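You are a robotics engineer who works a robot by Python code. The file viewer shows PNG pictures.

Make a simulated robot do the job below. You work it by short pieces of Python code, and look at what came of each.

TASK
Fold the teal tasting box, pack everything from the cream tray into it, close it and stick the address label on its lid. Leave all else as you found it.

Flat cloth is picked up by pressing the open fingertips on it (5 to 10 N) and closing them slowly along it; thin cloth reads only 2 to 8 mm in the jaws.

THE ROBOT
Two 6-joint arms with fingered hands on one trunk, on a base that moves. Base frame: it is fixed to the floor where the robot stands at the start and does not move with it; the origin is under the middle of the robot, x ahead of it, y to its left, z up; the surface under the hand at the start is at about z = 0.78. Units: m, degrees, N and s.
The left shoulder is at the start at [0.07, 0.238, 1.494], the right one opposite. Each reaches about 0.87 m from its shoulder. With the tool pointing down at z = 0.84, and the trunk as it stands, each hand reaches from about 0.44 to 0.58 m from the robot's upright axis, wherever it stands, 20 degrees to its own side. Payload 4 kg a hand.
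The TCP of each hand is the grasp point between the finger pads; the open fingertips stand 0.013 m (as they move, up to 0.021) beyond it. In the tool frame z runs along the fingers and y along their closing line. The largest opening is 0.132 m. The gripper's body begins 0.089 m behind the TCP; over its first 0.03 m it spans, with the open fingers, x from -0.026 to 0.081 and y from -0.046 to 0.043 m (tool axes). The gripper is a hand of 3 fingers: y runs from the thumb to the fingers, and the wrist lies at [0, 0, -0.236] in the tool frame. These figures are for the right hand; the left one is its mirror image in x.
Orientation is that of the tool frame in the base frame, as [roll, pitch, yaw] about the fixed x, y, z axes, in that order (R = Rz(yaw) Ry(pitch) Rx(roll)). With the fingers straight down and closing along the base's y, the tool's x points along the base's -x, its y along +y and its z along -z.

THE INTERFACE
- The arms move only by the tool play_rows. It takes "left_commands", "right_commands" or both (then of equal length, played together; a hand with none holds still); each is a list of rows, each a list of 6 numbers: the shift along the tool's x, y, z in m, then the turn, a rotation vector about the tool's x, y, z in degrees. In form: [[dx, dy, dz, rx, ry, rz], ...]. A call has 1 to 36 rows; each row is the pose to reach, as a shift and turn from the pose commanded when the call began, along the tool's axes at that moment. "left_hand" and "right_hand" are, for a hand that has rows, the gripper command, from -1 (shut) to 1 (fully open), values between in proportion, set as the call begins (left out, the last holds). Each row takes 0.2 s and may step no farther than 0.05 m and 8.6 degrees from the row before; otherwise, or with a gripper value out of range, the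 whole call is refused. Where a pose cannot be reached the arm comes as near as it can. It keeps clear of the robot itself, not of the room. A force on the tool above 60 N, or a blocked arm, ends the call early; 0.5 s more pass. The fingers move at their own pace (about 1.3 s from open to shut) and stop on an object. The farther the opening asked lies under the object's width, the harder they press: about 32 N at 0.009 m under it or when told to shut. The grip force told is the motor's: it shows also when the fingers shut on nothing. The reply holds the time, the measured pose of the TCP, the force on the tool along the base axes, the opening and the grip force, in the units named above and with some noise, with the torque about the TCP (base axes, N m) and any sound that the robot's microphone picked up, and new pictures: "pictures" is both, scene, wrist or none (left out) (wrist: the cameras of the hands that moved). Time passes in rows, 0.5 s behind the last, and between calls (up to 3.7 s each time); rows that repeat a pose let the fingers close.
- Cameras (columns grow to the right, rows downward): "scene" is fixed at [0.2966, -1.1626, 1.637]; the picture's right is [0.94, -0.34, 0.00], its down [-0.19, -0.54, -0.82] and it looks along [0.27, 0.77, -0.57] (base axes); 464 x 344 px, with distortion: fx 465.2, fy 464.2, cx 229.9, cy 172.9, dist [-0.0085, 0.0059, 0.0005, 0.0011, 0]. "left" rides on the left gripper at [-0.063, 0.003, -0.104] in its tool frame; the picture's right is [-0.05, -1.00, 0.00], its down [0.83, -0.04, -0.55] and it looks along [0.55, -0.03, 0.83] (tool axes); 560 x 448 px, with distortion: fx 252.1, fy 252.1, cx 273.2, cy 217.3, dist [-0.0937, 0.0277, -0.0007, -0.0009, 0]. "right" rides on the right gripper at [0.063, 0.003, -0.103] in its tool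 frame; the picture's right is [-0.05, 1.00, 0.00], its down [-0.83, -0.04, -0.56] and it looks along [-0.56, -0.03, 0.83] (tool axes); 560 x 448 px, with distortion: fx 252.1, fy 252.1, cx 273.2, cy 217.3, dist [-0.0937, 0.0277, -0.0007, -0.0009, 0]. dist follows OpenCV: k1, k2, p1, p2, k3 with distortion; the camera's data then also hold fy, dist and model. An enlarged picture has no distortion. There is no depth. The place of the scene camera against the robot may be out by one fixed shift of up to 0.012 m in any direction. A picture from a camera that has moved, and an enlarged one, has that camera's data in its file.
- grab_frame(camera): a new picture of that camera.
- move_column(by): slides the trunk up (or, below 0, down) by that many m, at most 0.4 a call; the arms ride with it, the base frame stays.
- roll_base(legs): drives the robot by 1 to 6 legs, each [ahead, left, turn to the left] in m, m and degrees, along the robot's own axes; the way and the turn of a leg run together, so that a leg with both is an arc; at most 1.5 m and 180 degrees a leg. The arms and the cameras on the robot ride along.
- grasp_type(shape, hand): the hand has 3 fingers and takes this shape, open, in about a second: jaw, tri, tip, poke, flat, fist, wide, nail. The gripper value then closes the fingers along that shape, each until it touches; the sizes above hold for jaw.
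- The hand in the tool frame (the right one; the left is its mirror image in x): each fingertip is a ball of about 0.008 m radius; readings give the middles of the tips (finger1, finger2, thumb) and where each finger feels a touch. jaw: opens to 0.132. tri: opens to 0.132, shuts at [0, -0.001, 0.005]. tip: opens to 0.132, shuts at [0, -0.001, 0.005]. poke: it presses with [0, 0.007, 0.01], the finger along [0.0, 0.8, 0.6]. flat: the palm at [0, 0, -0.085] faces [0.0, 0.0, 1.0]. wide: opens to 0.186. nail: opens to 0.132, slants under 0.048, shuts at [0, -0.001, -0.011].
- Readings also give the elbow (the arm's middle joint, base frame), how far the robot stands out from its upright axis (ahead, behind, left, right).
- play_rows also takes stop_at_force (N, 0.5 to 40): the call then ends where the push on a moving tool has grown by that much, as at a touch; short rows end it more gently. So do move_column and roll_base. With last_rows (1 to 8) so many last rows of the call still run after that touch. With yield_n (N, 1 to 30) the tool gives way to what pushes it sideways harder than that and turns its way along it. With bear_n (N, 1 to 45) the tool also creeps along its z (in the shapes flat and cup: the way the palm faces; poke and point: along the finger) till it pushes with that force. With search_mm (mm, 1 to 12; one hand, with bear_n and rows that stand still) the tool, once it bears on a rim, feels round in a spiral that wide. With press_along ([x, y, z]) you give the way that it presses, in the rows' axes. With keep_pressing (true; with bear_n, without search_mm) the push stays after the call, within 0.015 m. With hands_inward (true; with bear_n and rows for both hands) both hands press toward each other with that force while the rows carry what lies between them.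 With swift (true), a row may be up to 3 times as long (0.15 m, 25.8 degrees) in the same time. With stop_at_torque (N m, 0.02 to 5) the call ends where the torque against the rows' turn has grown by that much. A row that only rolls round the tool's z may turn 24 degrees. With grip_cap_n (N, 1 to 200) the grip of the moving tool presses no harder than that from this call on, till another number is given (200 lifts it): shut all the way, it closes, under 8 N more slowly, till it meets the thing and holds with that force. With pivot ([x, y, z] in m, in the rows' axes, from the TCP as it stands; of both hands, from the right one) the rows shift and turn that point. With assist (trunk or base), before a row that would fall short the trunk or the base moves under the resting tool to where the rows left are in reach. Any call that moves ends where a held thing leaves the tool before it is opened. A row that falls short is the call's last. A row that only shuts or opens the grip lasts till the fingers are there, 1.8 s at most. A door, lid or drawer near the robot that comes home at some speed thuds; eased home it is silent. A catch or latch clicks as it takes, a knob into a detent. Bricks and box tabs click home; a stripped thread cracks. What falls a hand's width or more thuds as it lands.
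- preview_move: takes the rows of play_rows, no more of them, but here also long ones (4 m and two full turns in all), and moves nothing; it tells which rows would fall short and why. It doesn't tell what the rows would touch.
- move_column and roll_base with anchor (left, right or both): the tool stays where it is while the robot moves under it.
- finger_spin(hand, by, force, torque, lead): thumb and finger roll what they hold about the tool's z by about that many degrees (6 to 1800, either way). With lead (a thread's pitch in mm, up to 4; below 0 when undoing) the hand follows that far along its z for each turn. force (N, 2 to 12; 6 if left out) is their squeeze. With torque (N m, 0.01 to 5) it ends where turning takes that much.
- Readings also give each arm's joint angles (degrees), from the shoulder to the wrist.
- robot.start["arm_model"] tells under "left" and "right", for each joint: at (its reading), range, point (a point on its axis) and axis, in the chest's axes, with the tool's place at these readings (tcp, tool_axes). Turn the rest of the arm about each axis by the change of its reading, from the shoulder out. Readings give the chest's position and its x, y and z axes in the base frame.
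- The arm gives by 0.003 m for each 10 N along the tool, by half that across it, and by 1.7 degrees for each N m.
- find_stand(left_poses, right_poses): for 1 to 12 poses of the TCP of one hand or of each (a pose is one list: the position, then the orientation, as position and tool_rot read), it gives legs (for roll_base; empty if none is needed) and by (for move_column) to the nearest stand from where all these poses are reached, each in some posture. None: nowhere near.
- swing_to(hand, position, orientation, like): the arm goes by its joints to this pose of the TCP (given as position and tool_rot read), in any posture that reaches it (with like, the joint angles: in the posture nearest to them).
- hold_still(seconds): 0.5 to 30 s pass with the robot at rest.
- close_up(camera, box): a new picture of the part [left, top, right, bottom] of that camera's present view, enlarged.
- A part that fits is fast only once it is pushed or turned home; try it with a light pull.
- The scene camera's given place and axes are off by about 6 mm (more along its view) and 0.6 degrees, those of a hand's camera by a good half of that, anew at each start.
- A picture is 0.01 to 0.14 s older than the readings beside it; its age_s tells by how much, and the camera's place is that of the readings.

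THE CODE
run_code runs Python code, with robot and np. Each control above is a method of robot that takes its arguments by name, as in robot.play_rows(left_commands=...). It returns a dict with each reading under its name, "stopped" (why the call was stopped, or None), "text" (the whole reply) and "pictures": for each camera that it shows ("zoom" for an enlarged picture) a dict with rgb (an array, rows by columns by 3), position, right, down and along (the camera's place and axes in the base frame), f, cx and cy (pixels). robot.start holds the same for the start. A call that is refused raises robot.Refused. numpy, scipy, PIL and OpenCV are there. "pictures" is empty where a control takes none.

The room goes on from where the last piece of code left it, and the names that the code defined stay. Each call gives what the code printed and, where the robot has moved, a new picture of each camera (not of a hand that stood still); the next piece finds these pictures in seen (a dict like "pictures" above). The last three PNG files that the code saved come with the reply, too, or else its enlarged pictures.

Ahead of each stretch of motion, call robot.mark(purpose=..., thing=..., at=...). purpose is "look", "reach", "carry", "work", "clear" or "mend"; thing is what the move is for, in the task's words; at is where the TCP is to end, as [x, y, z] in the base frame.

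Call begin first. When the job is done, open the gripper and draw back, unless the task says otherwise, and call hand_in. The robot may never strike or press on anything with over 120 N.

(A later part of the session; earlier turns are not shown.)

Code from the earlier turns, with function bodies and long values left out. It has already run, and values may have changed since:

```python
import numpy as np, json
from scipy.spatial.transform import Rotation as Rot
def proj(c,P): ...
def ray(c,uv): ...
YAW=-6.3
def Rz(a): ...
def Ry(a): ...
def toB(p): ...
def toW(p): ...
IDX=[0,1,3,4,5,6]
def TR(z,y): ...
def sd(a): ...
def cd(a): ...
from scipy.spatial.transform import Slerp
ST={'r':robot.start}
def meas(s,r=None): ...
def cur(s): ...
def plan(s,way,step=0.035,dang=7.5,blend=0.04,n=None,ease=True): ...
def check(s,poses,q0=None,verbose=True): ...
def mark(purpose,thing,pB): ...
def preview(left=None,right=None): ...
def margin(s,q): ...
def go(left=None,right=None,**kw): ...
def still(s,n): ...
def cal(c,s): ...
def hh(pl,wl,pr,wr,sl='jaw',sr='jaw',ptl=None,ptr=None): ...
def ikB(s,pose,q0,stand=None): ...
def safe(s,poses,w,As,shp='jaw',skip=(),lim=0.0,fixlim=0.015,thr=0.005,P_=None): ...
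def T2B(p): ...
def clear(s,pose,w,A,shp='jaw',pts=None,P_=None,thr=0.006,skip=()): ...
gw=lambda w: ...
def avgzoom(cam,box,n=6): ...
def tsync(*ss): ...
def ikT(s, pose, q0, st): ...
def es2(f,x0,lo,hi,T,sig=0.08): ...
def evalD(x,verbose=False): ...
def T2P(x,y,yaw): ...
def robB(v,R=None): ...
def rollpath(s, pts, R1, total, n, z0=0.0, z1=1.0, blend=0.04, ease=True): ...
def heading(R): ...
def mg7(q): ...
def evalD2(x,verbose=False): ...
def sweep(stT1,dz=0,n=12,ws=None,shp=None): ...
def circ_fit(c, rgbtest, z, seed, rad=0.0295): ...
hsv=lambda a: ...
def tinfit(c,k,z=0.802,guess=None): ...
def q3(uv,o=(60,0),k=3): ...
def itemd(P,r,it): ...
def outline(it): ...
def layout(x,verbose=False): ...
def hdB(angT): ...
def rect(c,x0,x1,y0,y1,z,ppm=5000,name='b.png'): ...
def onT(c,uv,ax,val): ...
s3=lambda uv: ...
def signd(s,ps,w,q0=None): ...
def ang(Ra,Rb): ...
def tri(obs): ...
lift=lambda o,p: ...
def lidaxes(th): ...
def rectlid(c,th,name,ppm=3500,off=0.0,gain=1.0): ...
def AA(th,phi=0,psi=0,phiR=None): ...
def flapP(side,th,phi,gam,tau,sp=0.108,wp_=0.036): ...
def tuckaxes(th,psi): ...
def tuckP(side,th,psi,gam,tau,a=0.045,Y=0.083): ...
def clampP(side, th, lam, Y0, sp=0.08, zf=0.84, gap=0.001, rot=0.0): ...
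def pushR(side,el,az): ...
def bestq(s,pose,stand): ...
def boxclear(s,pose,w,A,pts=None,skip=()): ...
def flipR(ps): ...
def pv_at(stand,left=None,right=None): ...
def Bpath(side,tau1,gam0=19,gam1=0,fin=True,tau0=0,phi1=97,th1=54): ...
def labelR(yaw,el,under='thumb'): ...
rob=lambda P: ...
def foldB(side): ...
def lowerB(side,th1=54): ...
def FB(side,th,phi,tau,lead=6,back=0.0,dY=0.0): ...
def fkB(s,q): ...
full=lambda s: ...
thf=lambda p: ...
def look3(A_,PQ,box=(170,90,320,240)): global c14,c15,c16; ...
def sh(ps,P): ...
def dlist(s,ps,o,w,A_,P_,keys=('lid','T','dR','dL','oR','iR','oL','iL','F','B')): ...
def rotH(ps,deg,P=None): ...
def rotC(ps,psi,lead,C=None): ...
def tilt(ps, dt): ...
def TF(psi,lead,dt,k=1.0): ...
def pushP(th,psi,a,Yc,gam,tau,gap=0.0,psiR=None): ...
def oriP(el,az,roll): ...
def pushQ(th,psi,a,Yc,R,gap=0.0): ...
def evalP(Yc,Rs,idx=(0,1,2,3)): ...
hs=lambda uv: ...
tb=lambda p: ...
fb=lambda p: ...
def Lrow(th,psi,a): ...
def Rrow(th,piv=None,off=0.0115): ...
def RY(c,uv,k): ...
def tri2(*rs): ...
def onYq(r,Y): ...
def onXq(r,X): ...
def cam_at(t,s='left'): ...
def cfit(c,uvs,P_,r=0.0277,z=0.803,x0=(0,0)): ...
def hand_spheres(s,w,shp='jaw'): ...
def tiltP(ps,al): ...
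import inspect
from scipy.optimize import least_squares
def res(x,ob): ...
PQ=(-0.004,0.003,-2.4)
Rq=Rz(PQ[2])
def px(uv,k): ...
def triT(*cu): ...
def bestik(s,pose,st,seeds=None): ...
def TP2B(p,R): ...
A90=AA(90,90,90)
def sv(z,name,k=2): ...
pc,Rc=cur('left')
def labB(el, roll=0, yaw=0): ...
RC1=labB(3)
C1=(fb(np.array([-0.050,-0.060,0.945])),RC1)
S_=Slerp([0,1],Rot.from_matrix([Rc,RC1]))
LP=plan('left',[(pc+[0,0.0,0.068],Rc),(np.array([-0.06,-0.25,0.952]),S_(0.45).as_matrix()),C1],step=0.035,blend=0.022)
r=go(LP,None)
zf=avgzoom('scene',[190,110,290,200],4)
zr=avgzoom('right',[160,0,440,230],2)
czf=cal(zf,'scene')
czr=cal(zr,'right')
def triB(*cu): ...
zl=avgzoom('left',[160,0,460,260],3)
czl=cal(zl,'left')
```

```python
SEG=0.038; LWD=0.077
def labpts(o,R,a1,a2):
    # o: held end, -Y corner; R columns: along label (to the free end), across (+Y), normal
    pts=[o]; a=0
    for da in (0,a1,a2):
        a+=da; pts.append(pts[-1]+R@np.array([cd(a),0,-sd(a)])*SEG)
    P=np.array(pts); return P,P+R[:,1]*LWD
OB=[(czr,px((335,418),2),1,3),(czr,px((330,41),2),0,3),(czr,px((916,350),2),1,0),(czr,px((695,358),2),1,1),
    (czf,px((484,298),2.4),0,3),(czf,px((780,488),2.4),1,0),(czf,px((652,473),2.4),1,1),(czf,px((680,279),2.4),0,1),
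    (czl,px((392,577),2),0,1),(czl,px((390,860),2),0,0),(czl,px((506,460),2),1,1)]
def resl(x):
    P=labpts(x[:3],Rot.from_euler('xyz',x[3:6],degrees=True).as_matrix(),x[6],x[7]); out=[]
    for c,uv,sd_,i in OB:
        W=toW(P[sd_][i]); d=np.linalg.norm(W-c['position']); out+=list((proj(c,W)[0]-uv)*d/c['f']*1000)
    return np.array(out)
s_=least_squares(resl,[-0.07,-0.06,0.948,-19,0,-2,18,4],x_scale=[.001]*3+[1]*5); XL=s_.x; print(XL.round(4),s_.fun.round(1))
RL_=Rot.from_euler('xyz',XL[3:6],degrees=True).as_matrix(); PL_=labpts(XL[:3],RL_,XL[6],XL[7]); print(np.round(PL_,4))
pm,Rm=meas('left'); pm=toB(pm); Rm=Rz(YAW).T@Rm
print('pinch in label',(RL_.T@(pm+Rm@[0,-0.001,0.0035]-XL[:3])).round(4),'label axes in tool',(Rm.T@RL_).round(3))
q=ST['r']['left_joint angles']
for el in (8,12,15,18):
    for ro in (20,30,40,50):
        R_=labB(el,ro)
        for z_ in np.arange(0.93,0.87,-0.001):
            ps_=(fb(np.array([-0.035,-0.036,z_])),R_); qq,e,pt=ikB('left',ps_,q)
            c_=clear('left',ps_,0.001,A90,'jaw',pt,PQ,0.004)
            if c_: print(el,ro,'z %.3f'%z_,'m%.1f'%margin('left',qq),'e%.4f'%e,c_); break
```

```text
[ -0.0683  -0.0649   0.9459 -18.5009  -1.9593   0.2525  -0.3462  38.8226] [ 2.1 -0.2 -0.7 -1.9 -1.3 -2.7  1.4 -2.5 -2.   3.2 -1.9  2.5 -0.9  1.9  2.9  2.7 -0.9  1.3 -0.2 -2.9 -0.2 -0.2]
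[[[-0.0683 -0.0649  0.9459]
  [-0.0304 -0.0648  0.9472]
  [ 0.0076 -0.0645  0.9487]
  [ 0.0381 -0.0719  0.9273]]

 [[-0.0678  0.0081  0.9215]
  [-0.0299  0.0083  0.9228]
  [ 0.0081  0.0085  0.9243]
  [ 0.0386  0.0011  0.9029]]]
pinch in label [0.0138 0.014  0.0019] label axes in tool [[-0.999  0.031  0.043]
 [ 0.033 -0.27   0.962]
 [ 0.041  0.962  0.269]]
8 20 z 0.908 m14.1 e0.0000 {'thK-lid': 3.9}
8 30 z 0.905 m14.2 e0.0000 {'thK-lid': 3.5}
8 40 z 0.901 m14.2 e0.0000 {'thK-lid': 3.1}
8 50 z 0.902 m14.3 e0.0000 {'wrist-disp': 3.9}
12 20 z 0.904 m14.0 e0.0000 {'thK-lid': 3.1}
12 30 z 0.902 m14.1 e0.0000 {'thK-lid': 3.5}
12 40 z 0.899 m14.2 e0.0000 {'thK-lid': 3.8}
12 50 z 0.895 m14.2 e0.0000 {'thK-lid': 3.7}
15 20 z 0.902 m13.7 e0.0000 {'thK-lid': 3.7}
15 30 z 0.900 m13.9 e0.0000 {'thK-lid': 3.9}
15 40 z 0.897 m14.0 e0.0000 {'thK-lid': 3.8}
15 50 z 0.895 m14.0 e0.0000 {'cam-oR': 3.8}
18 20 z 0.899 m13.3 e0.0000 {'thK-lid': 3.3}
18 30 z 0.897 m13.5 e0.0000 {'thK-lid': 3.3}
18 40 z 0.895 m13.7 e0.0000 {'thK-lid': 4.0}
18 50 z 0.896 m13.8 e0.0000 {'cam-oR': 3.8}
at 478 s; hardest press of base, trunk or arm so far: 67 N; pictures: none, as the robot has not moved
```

```python
tsync()
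FT=np.array([-0.0123,0.0012,0.0041])
RPR=Rq@TR(np.array([0,-cd(40),-sd(40)]),[-1,0,0])
def rp(P,R=None):
    R=RPR if R is None else R
    return fb(np.array(P,float))-R@FT,R
LAY=[(fb(np.array([x_,y_,z_])),labB(el,ro)) for x_,y_,z_,el,ro in ((-0.044,-0.052,0.943,3,3),(-0.035,-0.040,0.938,3.5,9),(-0.032,-0.032,0.930,4,15),(-0.033,-0.030,0.921,5,22),(-0.034,-0.030,0.913,7,29),(-0.035,-0.030,0.906,9,36),(-0.0355,-0.030,0.902,10.5,42),(-0.0355,-0.030,0.900,11,45))]
RH=rp([0.030,0.022,0.895])
RP=plan('right',[RH],n=len(LAY))
print(safe('left',LAY,0.001,A90,P_=PQ,fixlim=0.006,thr=0.006), safe('right',RP,0.001,A90,P_=PQ))
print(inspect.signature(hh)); 
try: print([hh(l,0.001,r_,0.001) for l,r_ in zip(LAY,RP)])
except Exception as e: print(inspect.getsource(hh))
print(preview(LAY,RP)['text'][:60])
```

```text
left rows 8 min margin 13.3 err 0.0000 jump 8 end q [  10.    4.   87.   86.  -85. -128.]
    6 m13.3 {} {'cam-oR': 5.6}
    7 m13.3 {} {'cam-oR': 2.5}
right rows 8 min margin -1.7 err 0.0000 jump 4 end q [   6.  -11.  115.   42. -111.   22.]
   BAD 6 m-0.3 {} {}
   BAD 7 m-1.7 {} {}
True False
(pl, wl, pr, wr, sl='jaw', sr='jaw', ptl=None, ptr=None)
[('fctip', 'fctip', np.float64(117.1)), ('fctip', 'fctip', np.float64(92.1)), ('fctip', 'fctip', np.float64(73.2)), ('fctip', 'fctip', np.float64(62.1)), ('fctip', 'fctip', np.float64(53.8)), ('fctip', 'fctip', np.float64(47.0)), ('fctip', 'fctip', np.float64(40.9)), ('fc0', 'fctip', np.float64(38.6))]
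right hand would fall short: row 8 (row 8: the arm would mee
at 478 s; hardest press of base, trunk or arm so far: 67 N; pictures: scene
```

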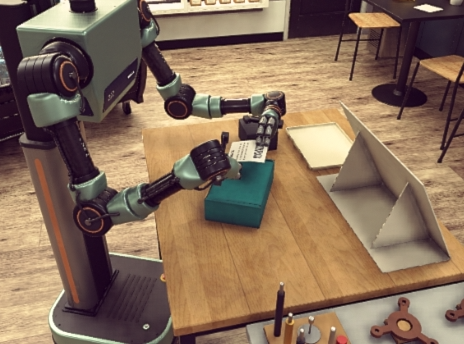

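```python
q=ST['r']['right_joint angles']
for el in (20,25,30):
    for yw in (0,8):
        R_=Rq@Rz(yw)@TR(np.array([0,-cd(el),-sd(el)]),[-1,0,0]); out=[]
        for P in ([0.035,-0.008,0.862],[-0.005,-0.008,0.862],[-0.05,-0.008,0.862],[-0.05,-0.03,0.862],[0.035,-0.03,0.862]):
            ps_=rp(P,R_); qq,e,pt=ikB('right',ps_,q); out.append((round(margin('right',qq),1),round(e,4)))
        print(el,yw,out,qq[IDX].round(),clear('right',rp([0.035,-0.008,0.862],R_),0.001,AA(93,90,90),'jaw',pt,PQ,0.012,skip=('-lid',)))
LAY=[(fb(np.array([x_,y_,z_])),labB(el,ro)) for x_,y_,z_,el,ro in ((-0.044,-0.054,0.943,3,3),(-0.035,-0.044,0.938,3.5,9),(-0.032,-0.038,0.930,4,15),(-0.033,-0.036,0.921,5,22),(-0.034,-0.036,0.913,7,29),(-0.035,-0.036,0.906,9,36),(-0.0355,-0.036,0.902,10.5,41),(-0.0355,-0.036,0.900,11,43))]
print(safe('left',LAY,0.001,A90,P_=PQ,fixlim=0.006,thr=0.007))
```

```text
20 0 [(4.1, 0.0), (5.0, 0.0), (5.8, 0.0), (2.6, 0.0), (-0.4, 0.0)] [ -0. -10. 102.  60. -94.  11.] {'abox-oL': 10.5}
20 8 [(4.4, 0.0), (5.2, 0.0), (7.6, 0.0), (4.7, 0.0), (0.5, 0.0)] [   5.   -9.   96.   62. -100.    8.] {'abox-oL': 10.3, 'abox-iL': 11.7}
25 0 [(1.8, 0.0), (3.1, 0.0), (4.3, 0.0), (1.0, 0.0), (-2.8, 0.0)] [  0. -12. 105.  53. -97.  13.] {}
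25 8 [(2.4, 0.0), (3.6, 0.0), (6.2, 0.0), (3.3, 0.0), (-1.7, 0.0)] [   6.  -11.   99.   56. -103.   10.] {}
30 0 [(-1.0, 0.0), (0.8, 0.0), (2.6, 0.0), (-0.8, 0.0), (-5.8, 0.0)] [   1.  -15.  107.   46. -101.   14.] {}
30 8 [(-0.1, 0.0), (1.5, 0.0), (4.5, 0.0), (1.5, 0.0), (-4.4, 0.0)] [   6.  -14.  101.   48. -106.   11.] {}
left rows 8 min margin 14.2 err 0.0000 jump 8 end q [  10.    5.   87.   86.  -86. -126.]
    6 m14.2 {} {'thK-lid': 6.1}
    7 m14.2 {} {'thK-lid': 5.2}
True
at 478 s; hardest press of base, trunk or arm so far: 67 N; pictures: none, as the robot has not moved
```

```python
RPR=Rq@Rz(8)@TR(np.array([0,-cd(22),-sd(22)]),[-1,0,0])
RH=rp([0.030,0.022,0.895])
LAY2=LAY+[LAY[-1]]
RP=plan('right',[RH],n=len(LAY2))
print(safe('right',RP,0.001,A90,P_=PQ),min(hh(l,0.001,r_,0.001)[2] for l,r_ in zip(LAY2,RP)))
mark('carry','address label',LAY[-1][0])
r=go(LAY2,RP)
print(r['left_fingertips'])
zf=avgzoom('scene',[195,125,285,200],4); sv(zf,'c.png',2.4)
zr=avgzoom('right',[130,20,430,260],2); sv(zr,'a.png')
zl=avgzoom('left',[160,0,460,260],2); sv(zl,'b.png')
```

```text
right rows 9 min margin 6.4 err 0.0000 jump 2 end q [   7.   -0.  102.   71. -102.   16.]
True 47.4
t 480.6 stopped: None
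  left B [-0.0417 -0.0321  0.8989] z [-0.086  0.987 -0.139] y [0.675 0.16  0.72 ] F [-0.6  0.3  1. ] T [ 0.    0.   -0.02] w 0.0 g 7.2 dev [-0.0007 -0.0006 -0.0011]
  right B [0.0272 0.0235 0.9085] z [ 0.087 -0.924 -0.373] y [-0.996 -0.094  0.002] F [-1.   0.2 -0.8] T [-0.02 -0.03  0.  ] w 0.0003 g 20.0 dev [-0.001   0.0005  0.0006]
   | left_touch: [[-0.0125, 0.0002, 0.0036], [0.0113, -0.0006, 0.0037], [0.0003, -0.0016, 0.004]]
   | left joints allow a turn about the tool's z of: [40.0, -290.0]
   | right joints allow a turn about the tool's z of: [150.0, -180.0]
   | hardest press of base, trunk or arm so far: 67 N
   | stops so far: 2, the hardest at 71 N
[[-0.0122, 0.0053, 0.0043], [0.0125, 0.0051, 0.0052], [-0.0004, -0.0078, 0.0031]]
at 481 s; hardest press of base, trunk or arm so far: 67 N; pictures: scene, right, left, c.png, a.png, b.png
```

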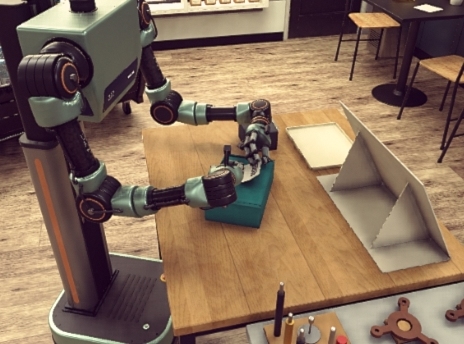

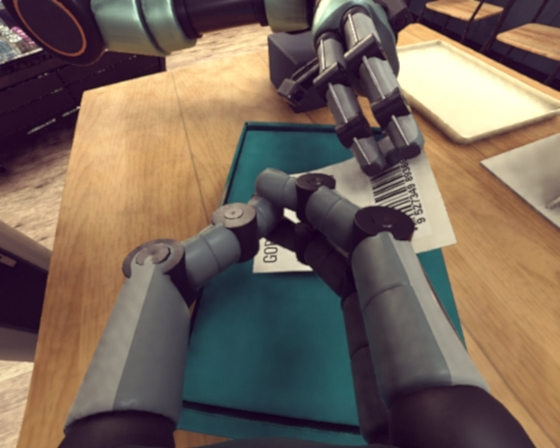

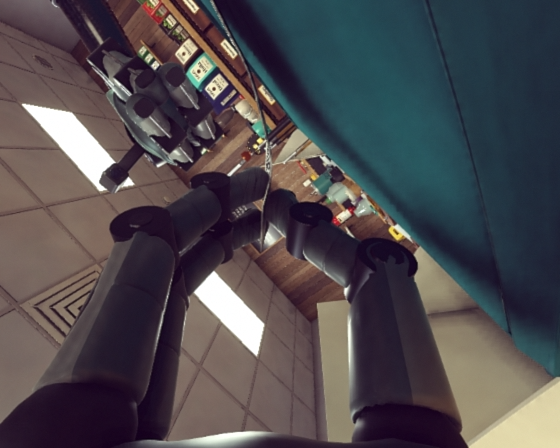

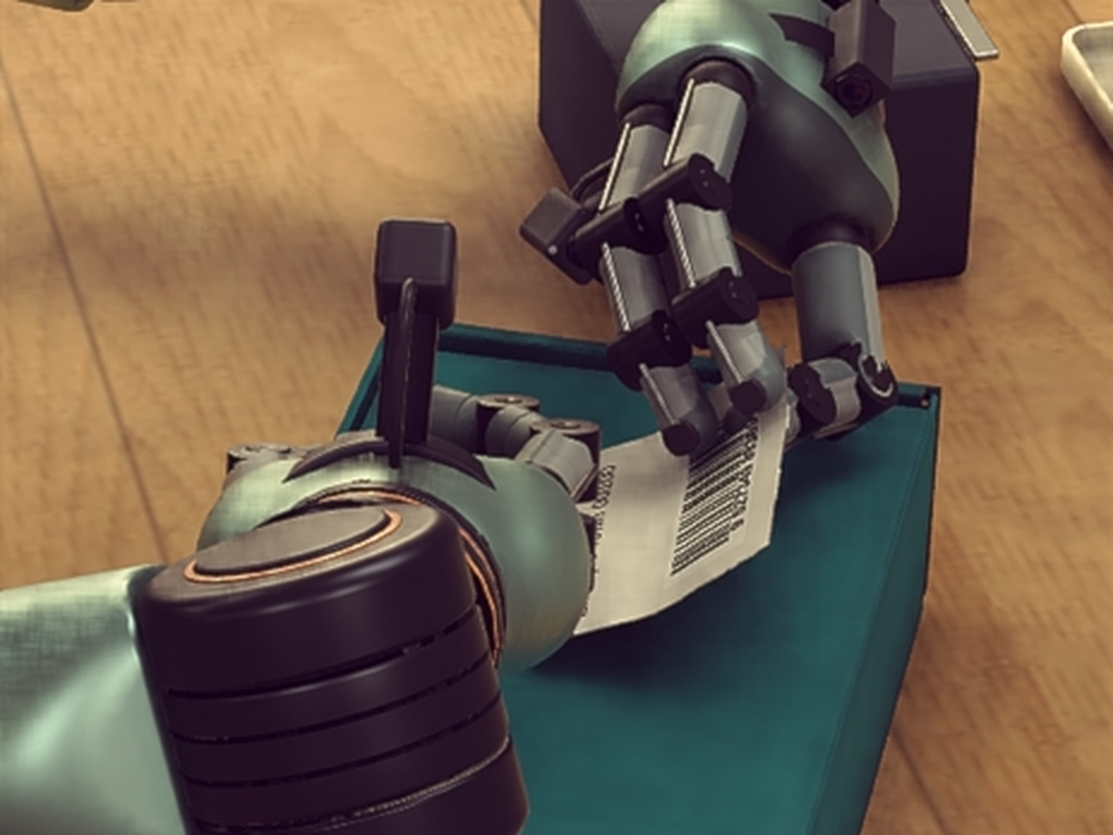

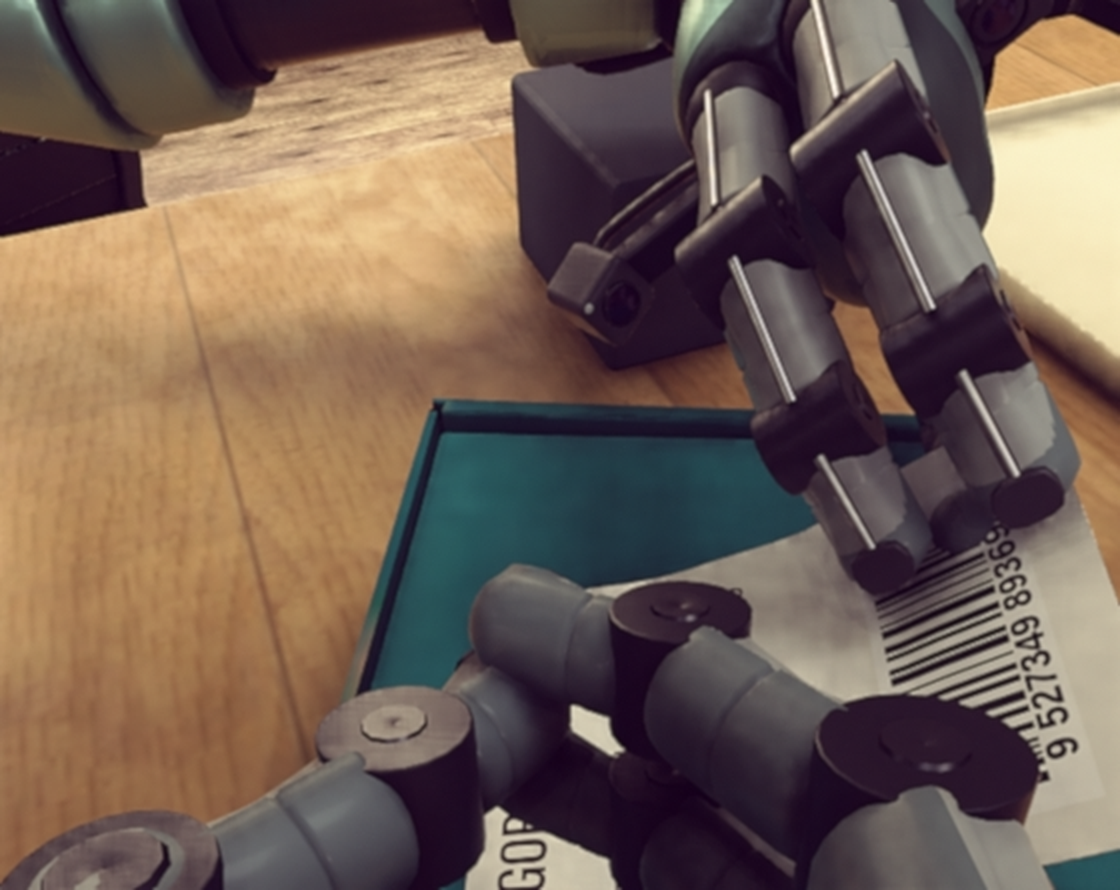

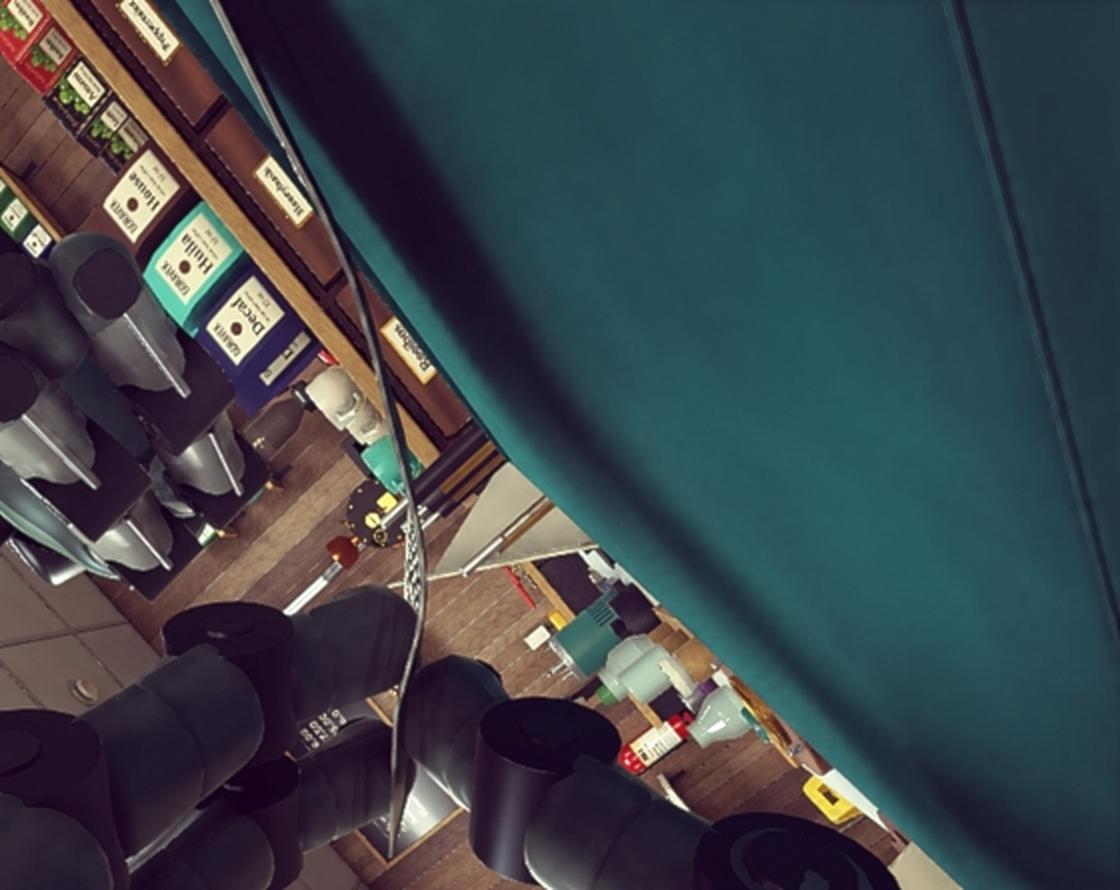

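```python
zr2=avgzoom('right',[160,100,500,440],2); sv(zr2,'a.png'); czr2=cal(zr2,'right')
cfull=cal(robot.grab_frame(camera='right')['pictures']['right'],'right')
def onB(c,uv,z_):
    o=toB(c['position']); d=Rz(YAW).T@ray(c,uv)[0]; return tb(o+d*(z_-o[2])/d[2])
czr=cal(zr,'right')
for z_ in (0.852,0.855,0.858):
    print(z_,'box corner',onB(czr,px((435,401),2),z_).round(4),'label free +Y',onB(cfull,(253,272),z_-0.002).round(4),'lid front +Y',onB(cfull,(183,401),z_-0.003).round(4))
czf=cal(zf,'scene')
print('held +Y',tb(triB((cfull,(456,242)),(czf,px((771,545),2.4)))[0]).round(4))
print('pinch',tb(toB(meas('left')[0])).round(4))
```

```text
0.852 box corner [ 0.0778 -0.1229  0.852 ] label free +Y [0.0444 0.0329 0.85  ] lid front +Y [0.0696 0.1076 0.849 ]
0.855 box corner [ 0.0766 -0.1186  0.855 ] label free +Y [0.0438 0.034  0.853 ] lid front +Y [0.0686 0.1073 0.852 ]
0.858 box corner [ 0.0754 -0.1143  0.858 ] label free +Y [0.0433 0.0352 0.856 ] lid front +Y [0.0675 0.107  0.855 ]
held +Y [-0.0572  0.029   0.9015]
pinch [-0.0362 -0.0367  0.8989]
at 481 s; hardest press of base, trunk or arm so far: 67 N; pictures: a.png
```

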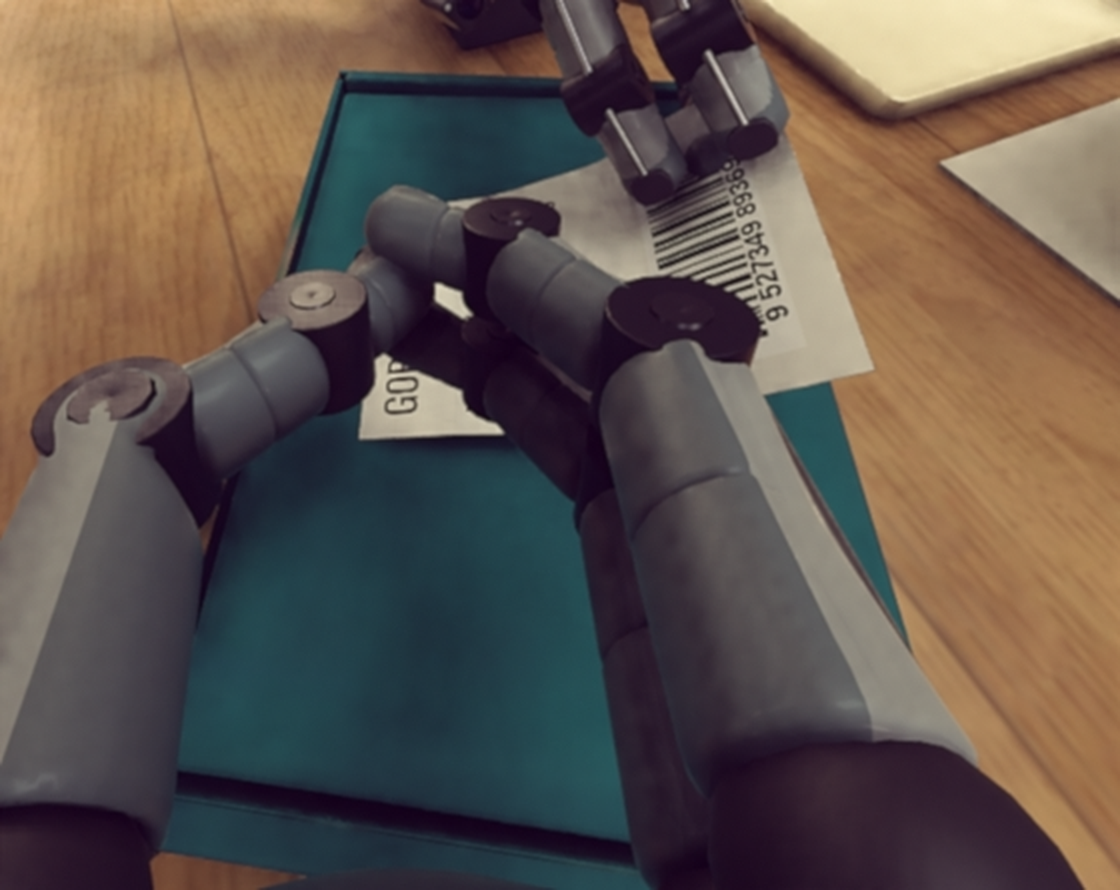

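```python
tsync()
pl,Rl=cur('left')
RP=[rp(P) for P in ([0.031,0.013,0.888],[0.031,0.004,0.881],[0.031,-0.002,0.875],[0.031,-0.004,0.870],[0.031,-0.004,0.866],[0.031,-0.004,0.862],[0.031,-0.004,0.858],[0.031,-0.004,0.855])]
LP=[(pl+Rq@np.array([d,0,0]),Rl) for d in (0.003,0.006,0.006,0.006,0.006,0.006,0.006,0.006)]
check('right',RP); print(min(hh(l,0.001,r_,0.001)[2] for l,r_ in zip(LP,RP)))
mark('work','address label',RP[-3][0])
r=go(LP,RP,stop_at_force=4)
pm,Rm=meas('right'); print('tip',tb(toB(pm+Rm@FT)).round(4))
zf=avgzoom('scene',[195,125,285,200],4); sv(zf,'c.png',2.4)
zl=avgzoom('left',[120,0,420,260],2); sv(zl,'b.png')
```

```text
right rows 8 min margin 4.5 err 0.0000 jump 2 end q [   6.   -5.   96.   65. -100.    9.]
22.6
t 483.4 stopped: stopped in row 8 (right hand): the force on the tool changed by as much as was asked; the commanded pose now lies on the row's line, as far along as the tool got
  left B [-0.0369 -0.0316  0.8993] z [-0.085  0.987 -0.139] y [0.674 0.16  0.722] F [-0.6 -0.4 -0.7] T [-0.01  0.01  0.02] w 0.0 g 8.1 dev [0. 0. 0.]
  right B [ 0.0271 -0.0012  0.8745] z [ 0.085 -0.923 -0.375] y [-0.996 -0.093  0.003] F [ 0.7  0.6 -0.8] T [-0.01  0.03  0.02] w 0.0003 g 20.1 dev [0. 0. 0.]
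   | left_touch: [[-0.0126, 0.0008, 0.0039], [0.0116, 0.0002, 0.0044], [0.0, -0.0011, 0.0046]]
   | left joints allow a turn about the tool's z of: [40.0, -290.0]
   | right joints allow a turn about the tool's z of: [160.0, -180.0]
   | hardest press of base, trunk or arm so far: 67 N
   | stops so far: 2, the hardest at 71 N
   | stopped in row 8 (right hand): the force on the tool changed by as much as was asked; the commanded pose now lies on the row's line, as far along as the tool got
tip [ 0.0299 -0.0023  0.8616]
at 483 s; hardest press of base, trunk or arm so far: 67 N; pictures: scene, right, left, c.png, b.png
```

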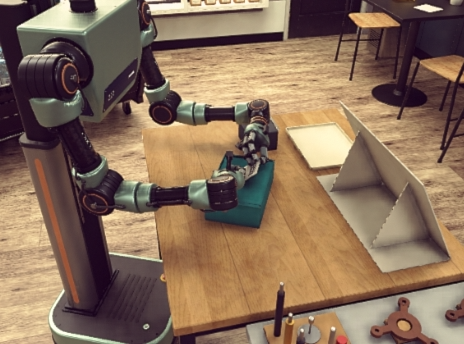

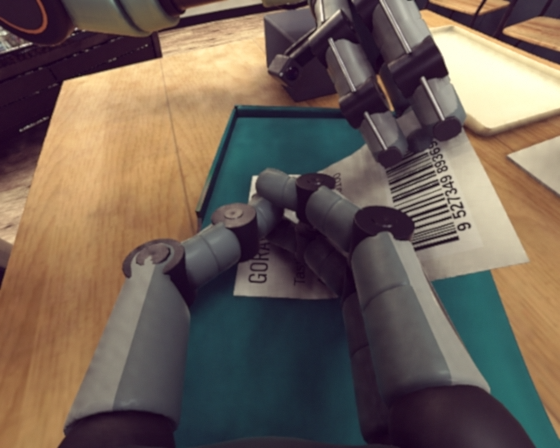

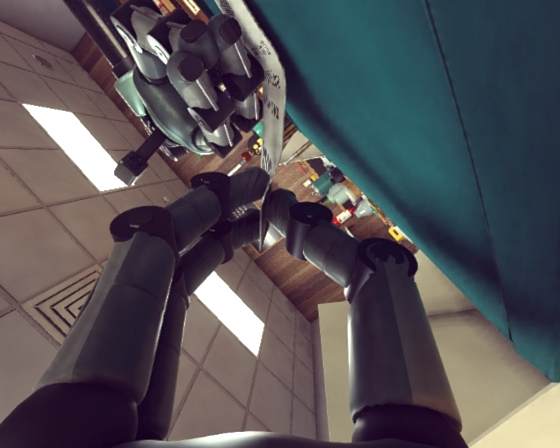

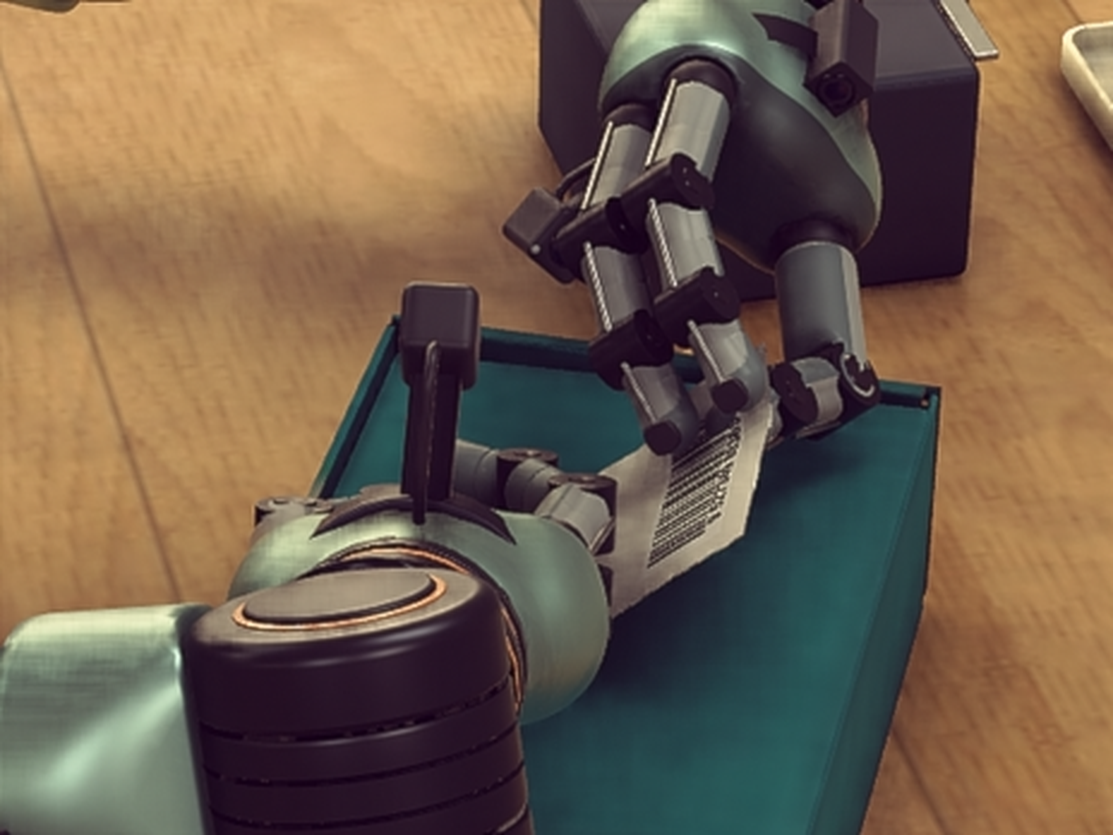

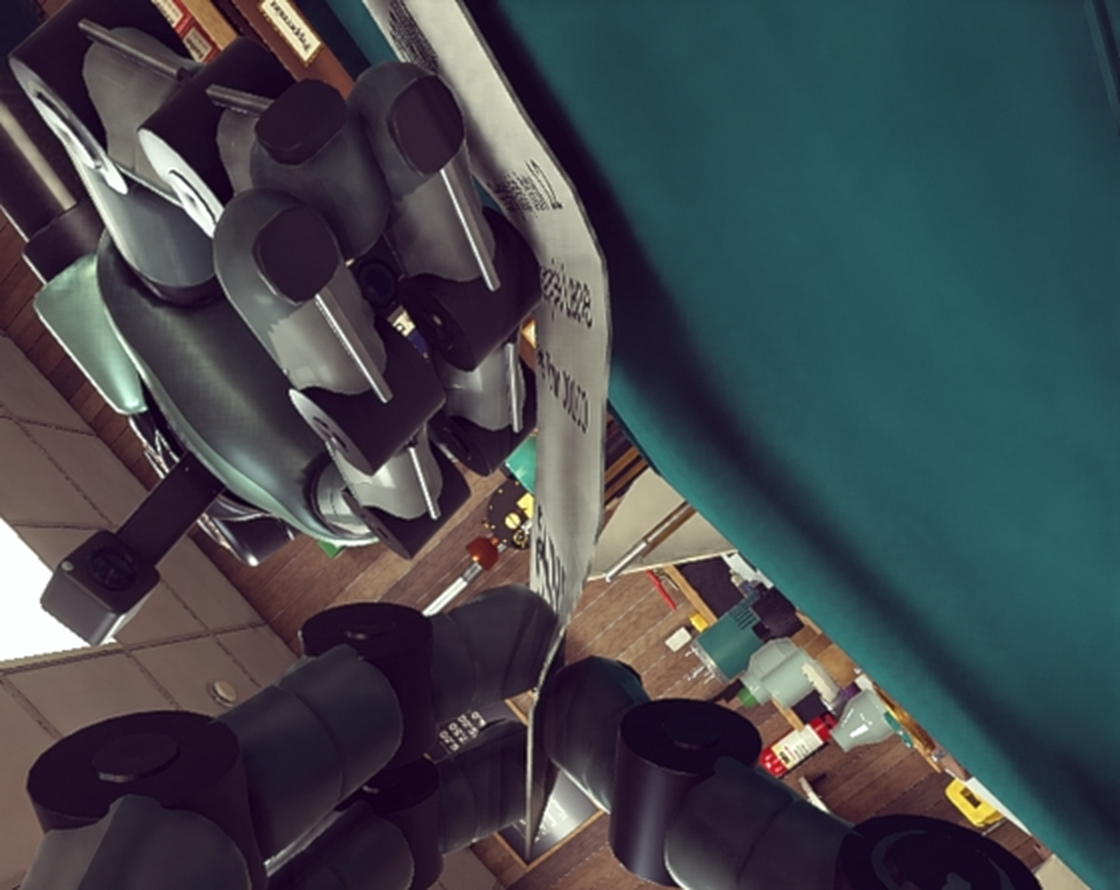

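```python
pr,Rr_=cur('right')
dn=[float(v) for v in Rr_.T@np.array([0,0,-1.0])]
r=go(None,still('right',5),bear_n=3.5,press_along=dn,keep_pressing=True)
pm,Rm=meas('right'); print('tip',tb(toB(pm+Rm@FT)).round(4))
zl=avgzoom('left',[120,0,420,260],2); sv(zl,'b.png')
zr2=avgzoom('right',[160,60,540,380],2); sv(zr2,'a.png'); czr2=cal(zr2,'right')
```

```text
t 484.6 stopped: None
  left B [-0.035  -0.0306  0.8994] z [-0.086  0.986 -0.14 ] y [0.673 0.162 0.721] F [ 0.7 -0.8 -1.2] T [-0.02  0.03  0.01] w 0.0 g 7.7 dev [0.0019 0.001  0.0001]
  right B [ 0.0281 -0.0013  0.8744] z [ 0.088 -0.924 -0.371] y [-0.995 -0.097  0.005] F [ 0.5 -0.5  5. ] T [0.03 0.03 0.01] w 0.0003 g 19.8 dev [0. 0. 0.]
   | left_mean force: [0.23, -0.08, -0.83]
   | left_touch: [[-0.0114, -0.0005, 0.0037], [0.0126, 0.0001, 0.0036], [0.0002, -0.0013, 0.0039]]
   | right_mean force: [-0.47, -0.03, 2.93]
   | right_still pressing with: 3.5
   | right_touch: [-, [-0.0165, 0.0412, -0.035], -]
   | right joints allow a turn about the tool's z of: [160.0, -180.0]
   | hardest press of base, trunk or arm so far: 67 N
   | stops so far: 2, the hardest at 71 N
tip [ 0.0309 -0.0024  0.8615]
at 485 s; hardest press of base, trunk or arm so far: 67 N; pictures: scene, b.png, a.png
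```

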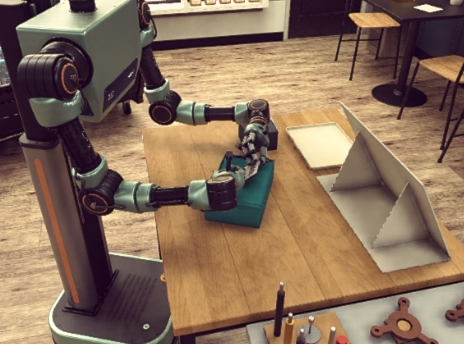

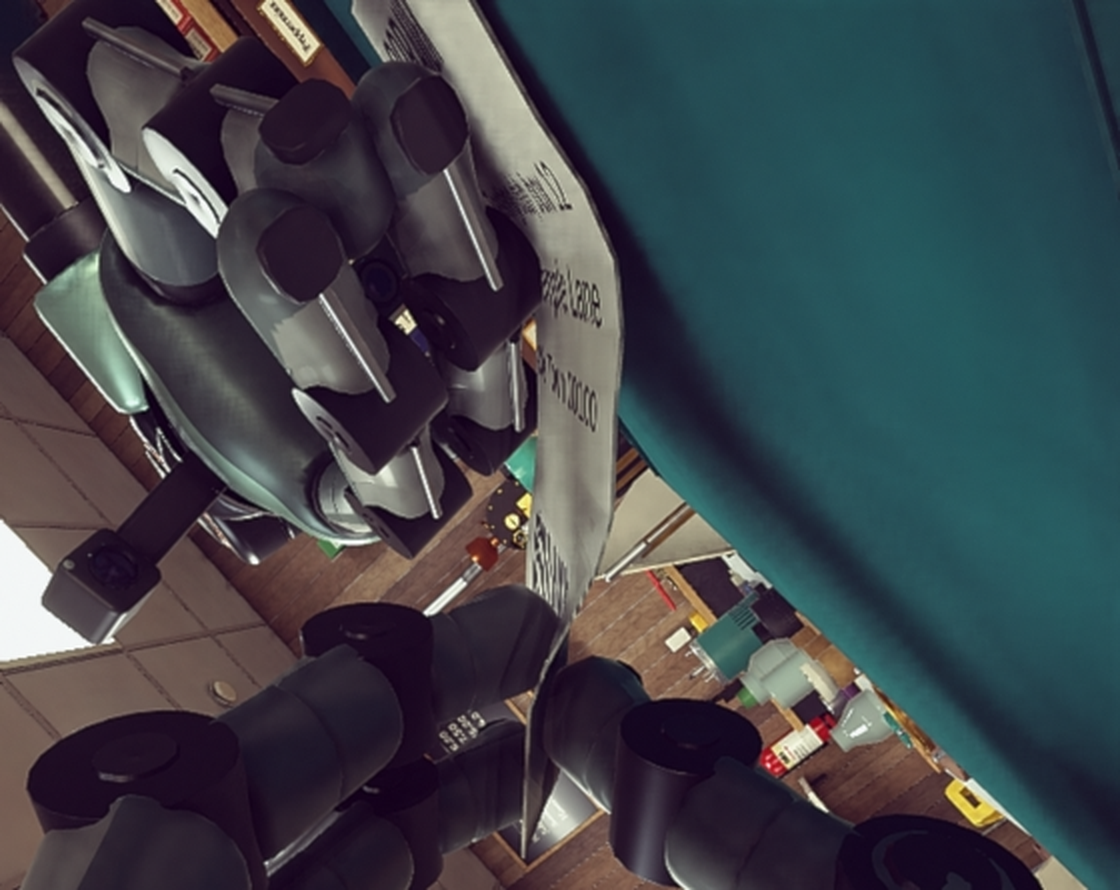

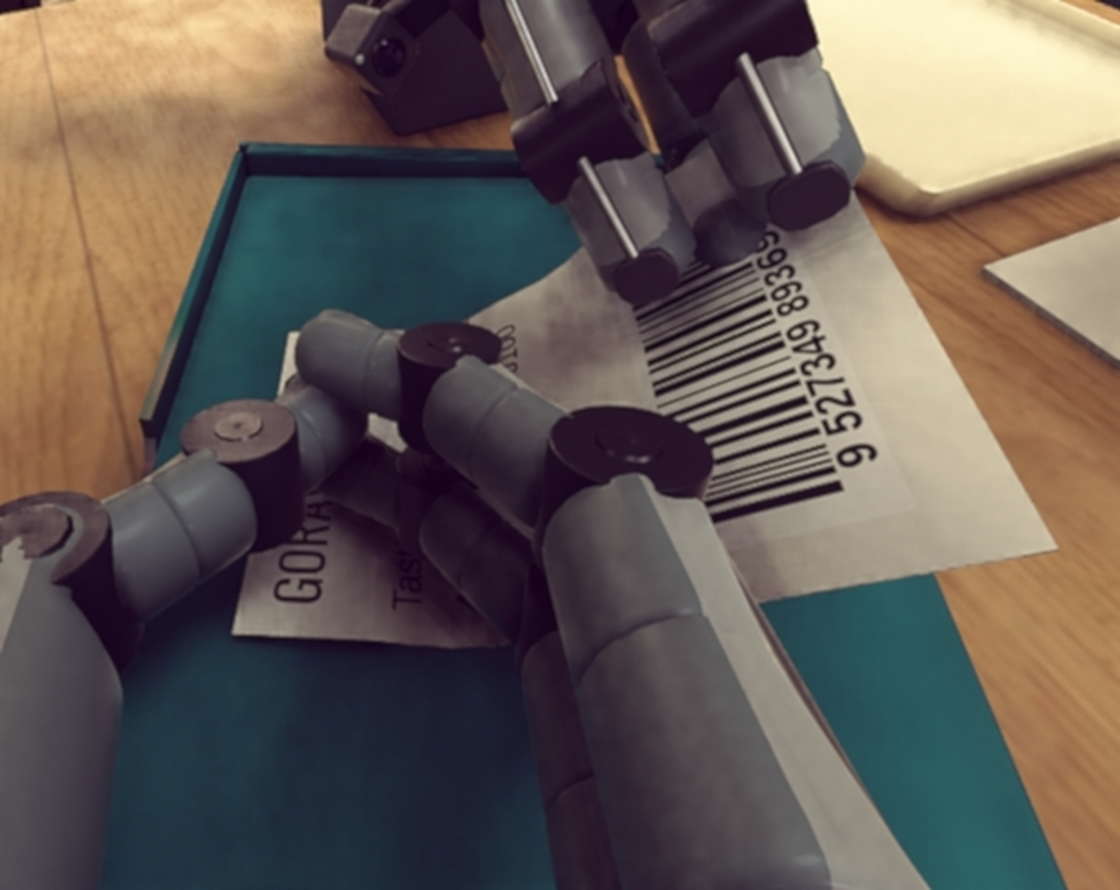

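```python
tsync('left'); pl,Rl=cur('left')
LP=[(pl+Rl@np.array(d),Rl) for d in ([0,0.001,0],[0,0.002,0],[0,0.003,-0.002],[0,0.004,-0.012],[0,0.005,-0.028],[0,0.007,-0.045],[0,0.010,-0.055])]
print(safe('left',LP,[0.002,0.006,0.012,0.016,0.016,0.016,0.016],A90,P_=PQ,fixlim=0.006,thr=0.006))
mark('clear','address label',LP[-1][0])
r=go(LP,None,left_hand=gw(0.016))
pm,Rm=meas('right'); print('tip',tb(toB(pm+Rm@FT)).round(4))
zl=avgzoom('left',[120,0,420,260],2); sv(zl,'b.png')
zr2=avgzoom('right',[160,60,540,380],2); sv(zr2,'a.png'); czr2=cal(zr2,'right')
zf=avgzoom('scene',[195,125,285,200],4); sv(zf,'c.png',2.4)
```

```text
left rows 7 min margin 14.2 err 0.0000 jump 3 end q [   7.   14.   91.   95.  -86. -124.]
    0 m14.2 {} {'thK-lid': 4.4}
    1 m14.2 {} {'thK-lid': 4.5}
    2 m14.6 {} {'thK-lid': 4.5}
    3 m16.2 {} {'thK-lid': 5.9}
True
t 487.2 stopped: None
  left B [-0.0259 -0.0859  0.9139] z [-0.086  0.986 -0.14 ] y [0.673 0.162 0.721] F [-0.8  0.4  1.1] T [-0.01 -0.02 -0.02] w 0.0158 g 0.2 dev [-0.0014 -0.0018  0.0003]
  right B [ 0.0277 -0.0033  0.873 ] z [ 0.087 -0.924 -0.373] y [-0.996 -0.094  0.002] F [0.6 0.6 3. ] T [ 0.02  0.   -0.01] w 0.0003 g 20.4 dev [-0.0004 -0.002  -0.0014]
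   | left_touch: [-, -, [-0.0051, -0.0145, -0.003]]
   | right_still pressing with: 3.5
   | left joints allow a turn about the tool's z of: [40.0, -290.0]
   | hardest press of base, trunk or arm so far: 67 N
   | stops so far: 2, the hardest at 71 N
tip [ 0.0306 -0.0043  0.8601]
at 487 s; hardest press of base, trunk or arm so far: 67 N; pictures: scene, left, b.png, a.png, c.png
```

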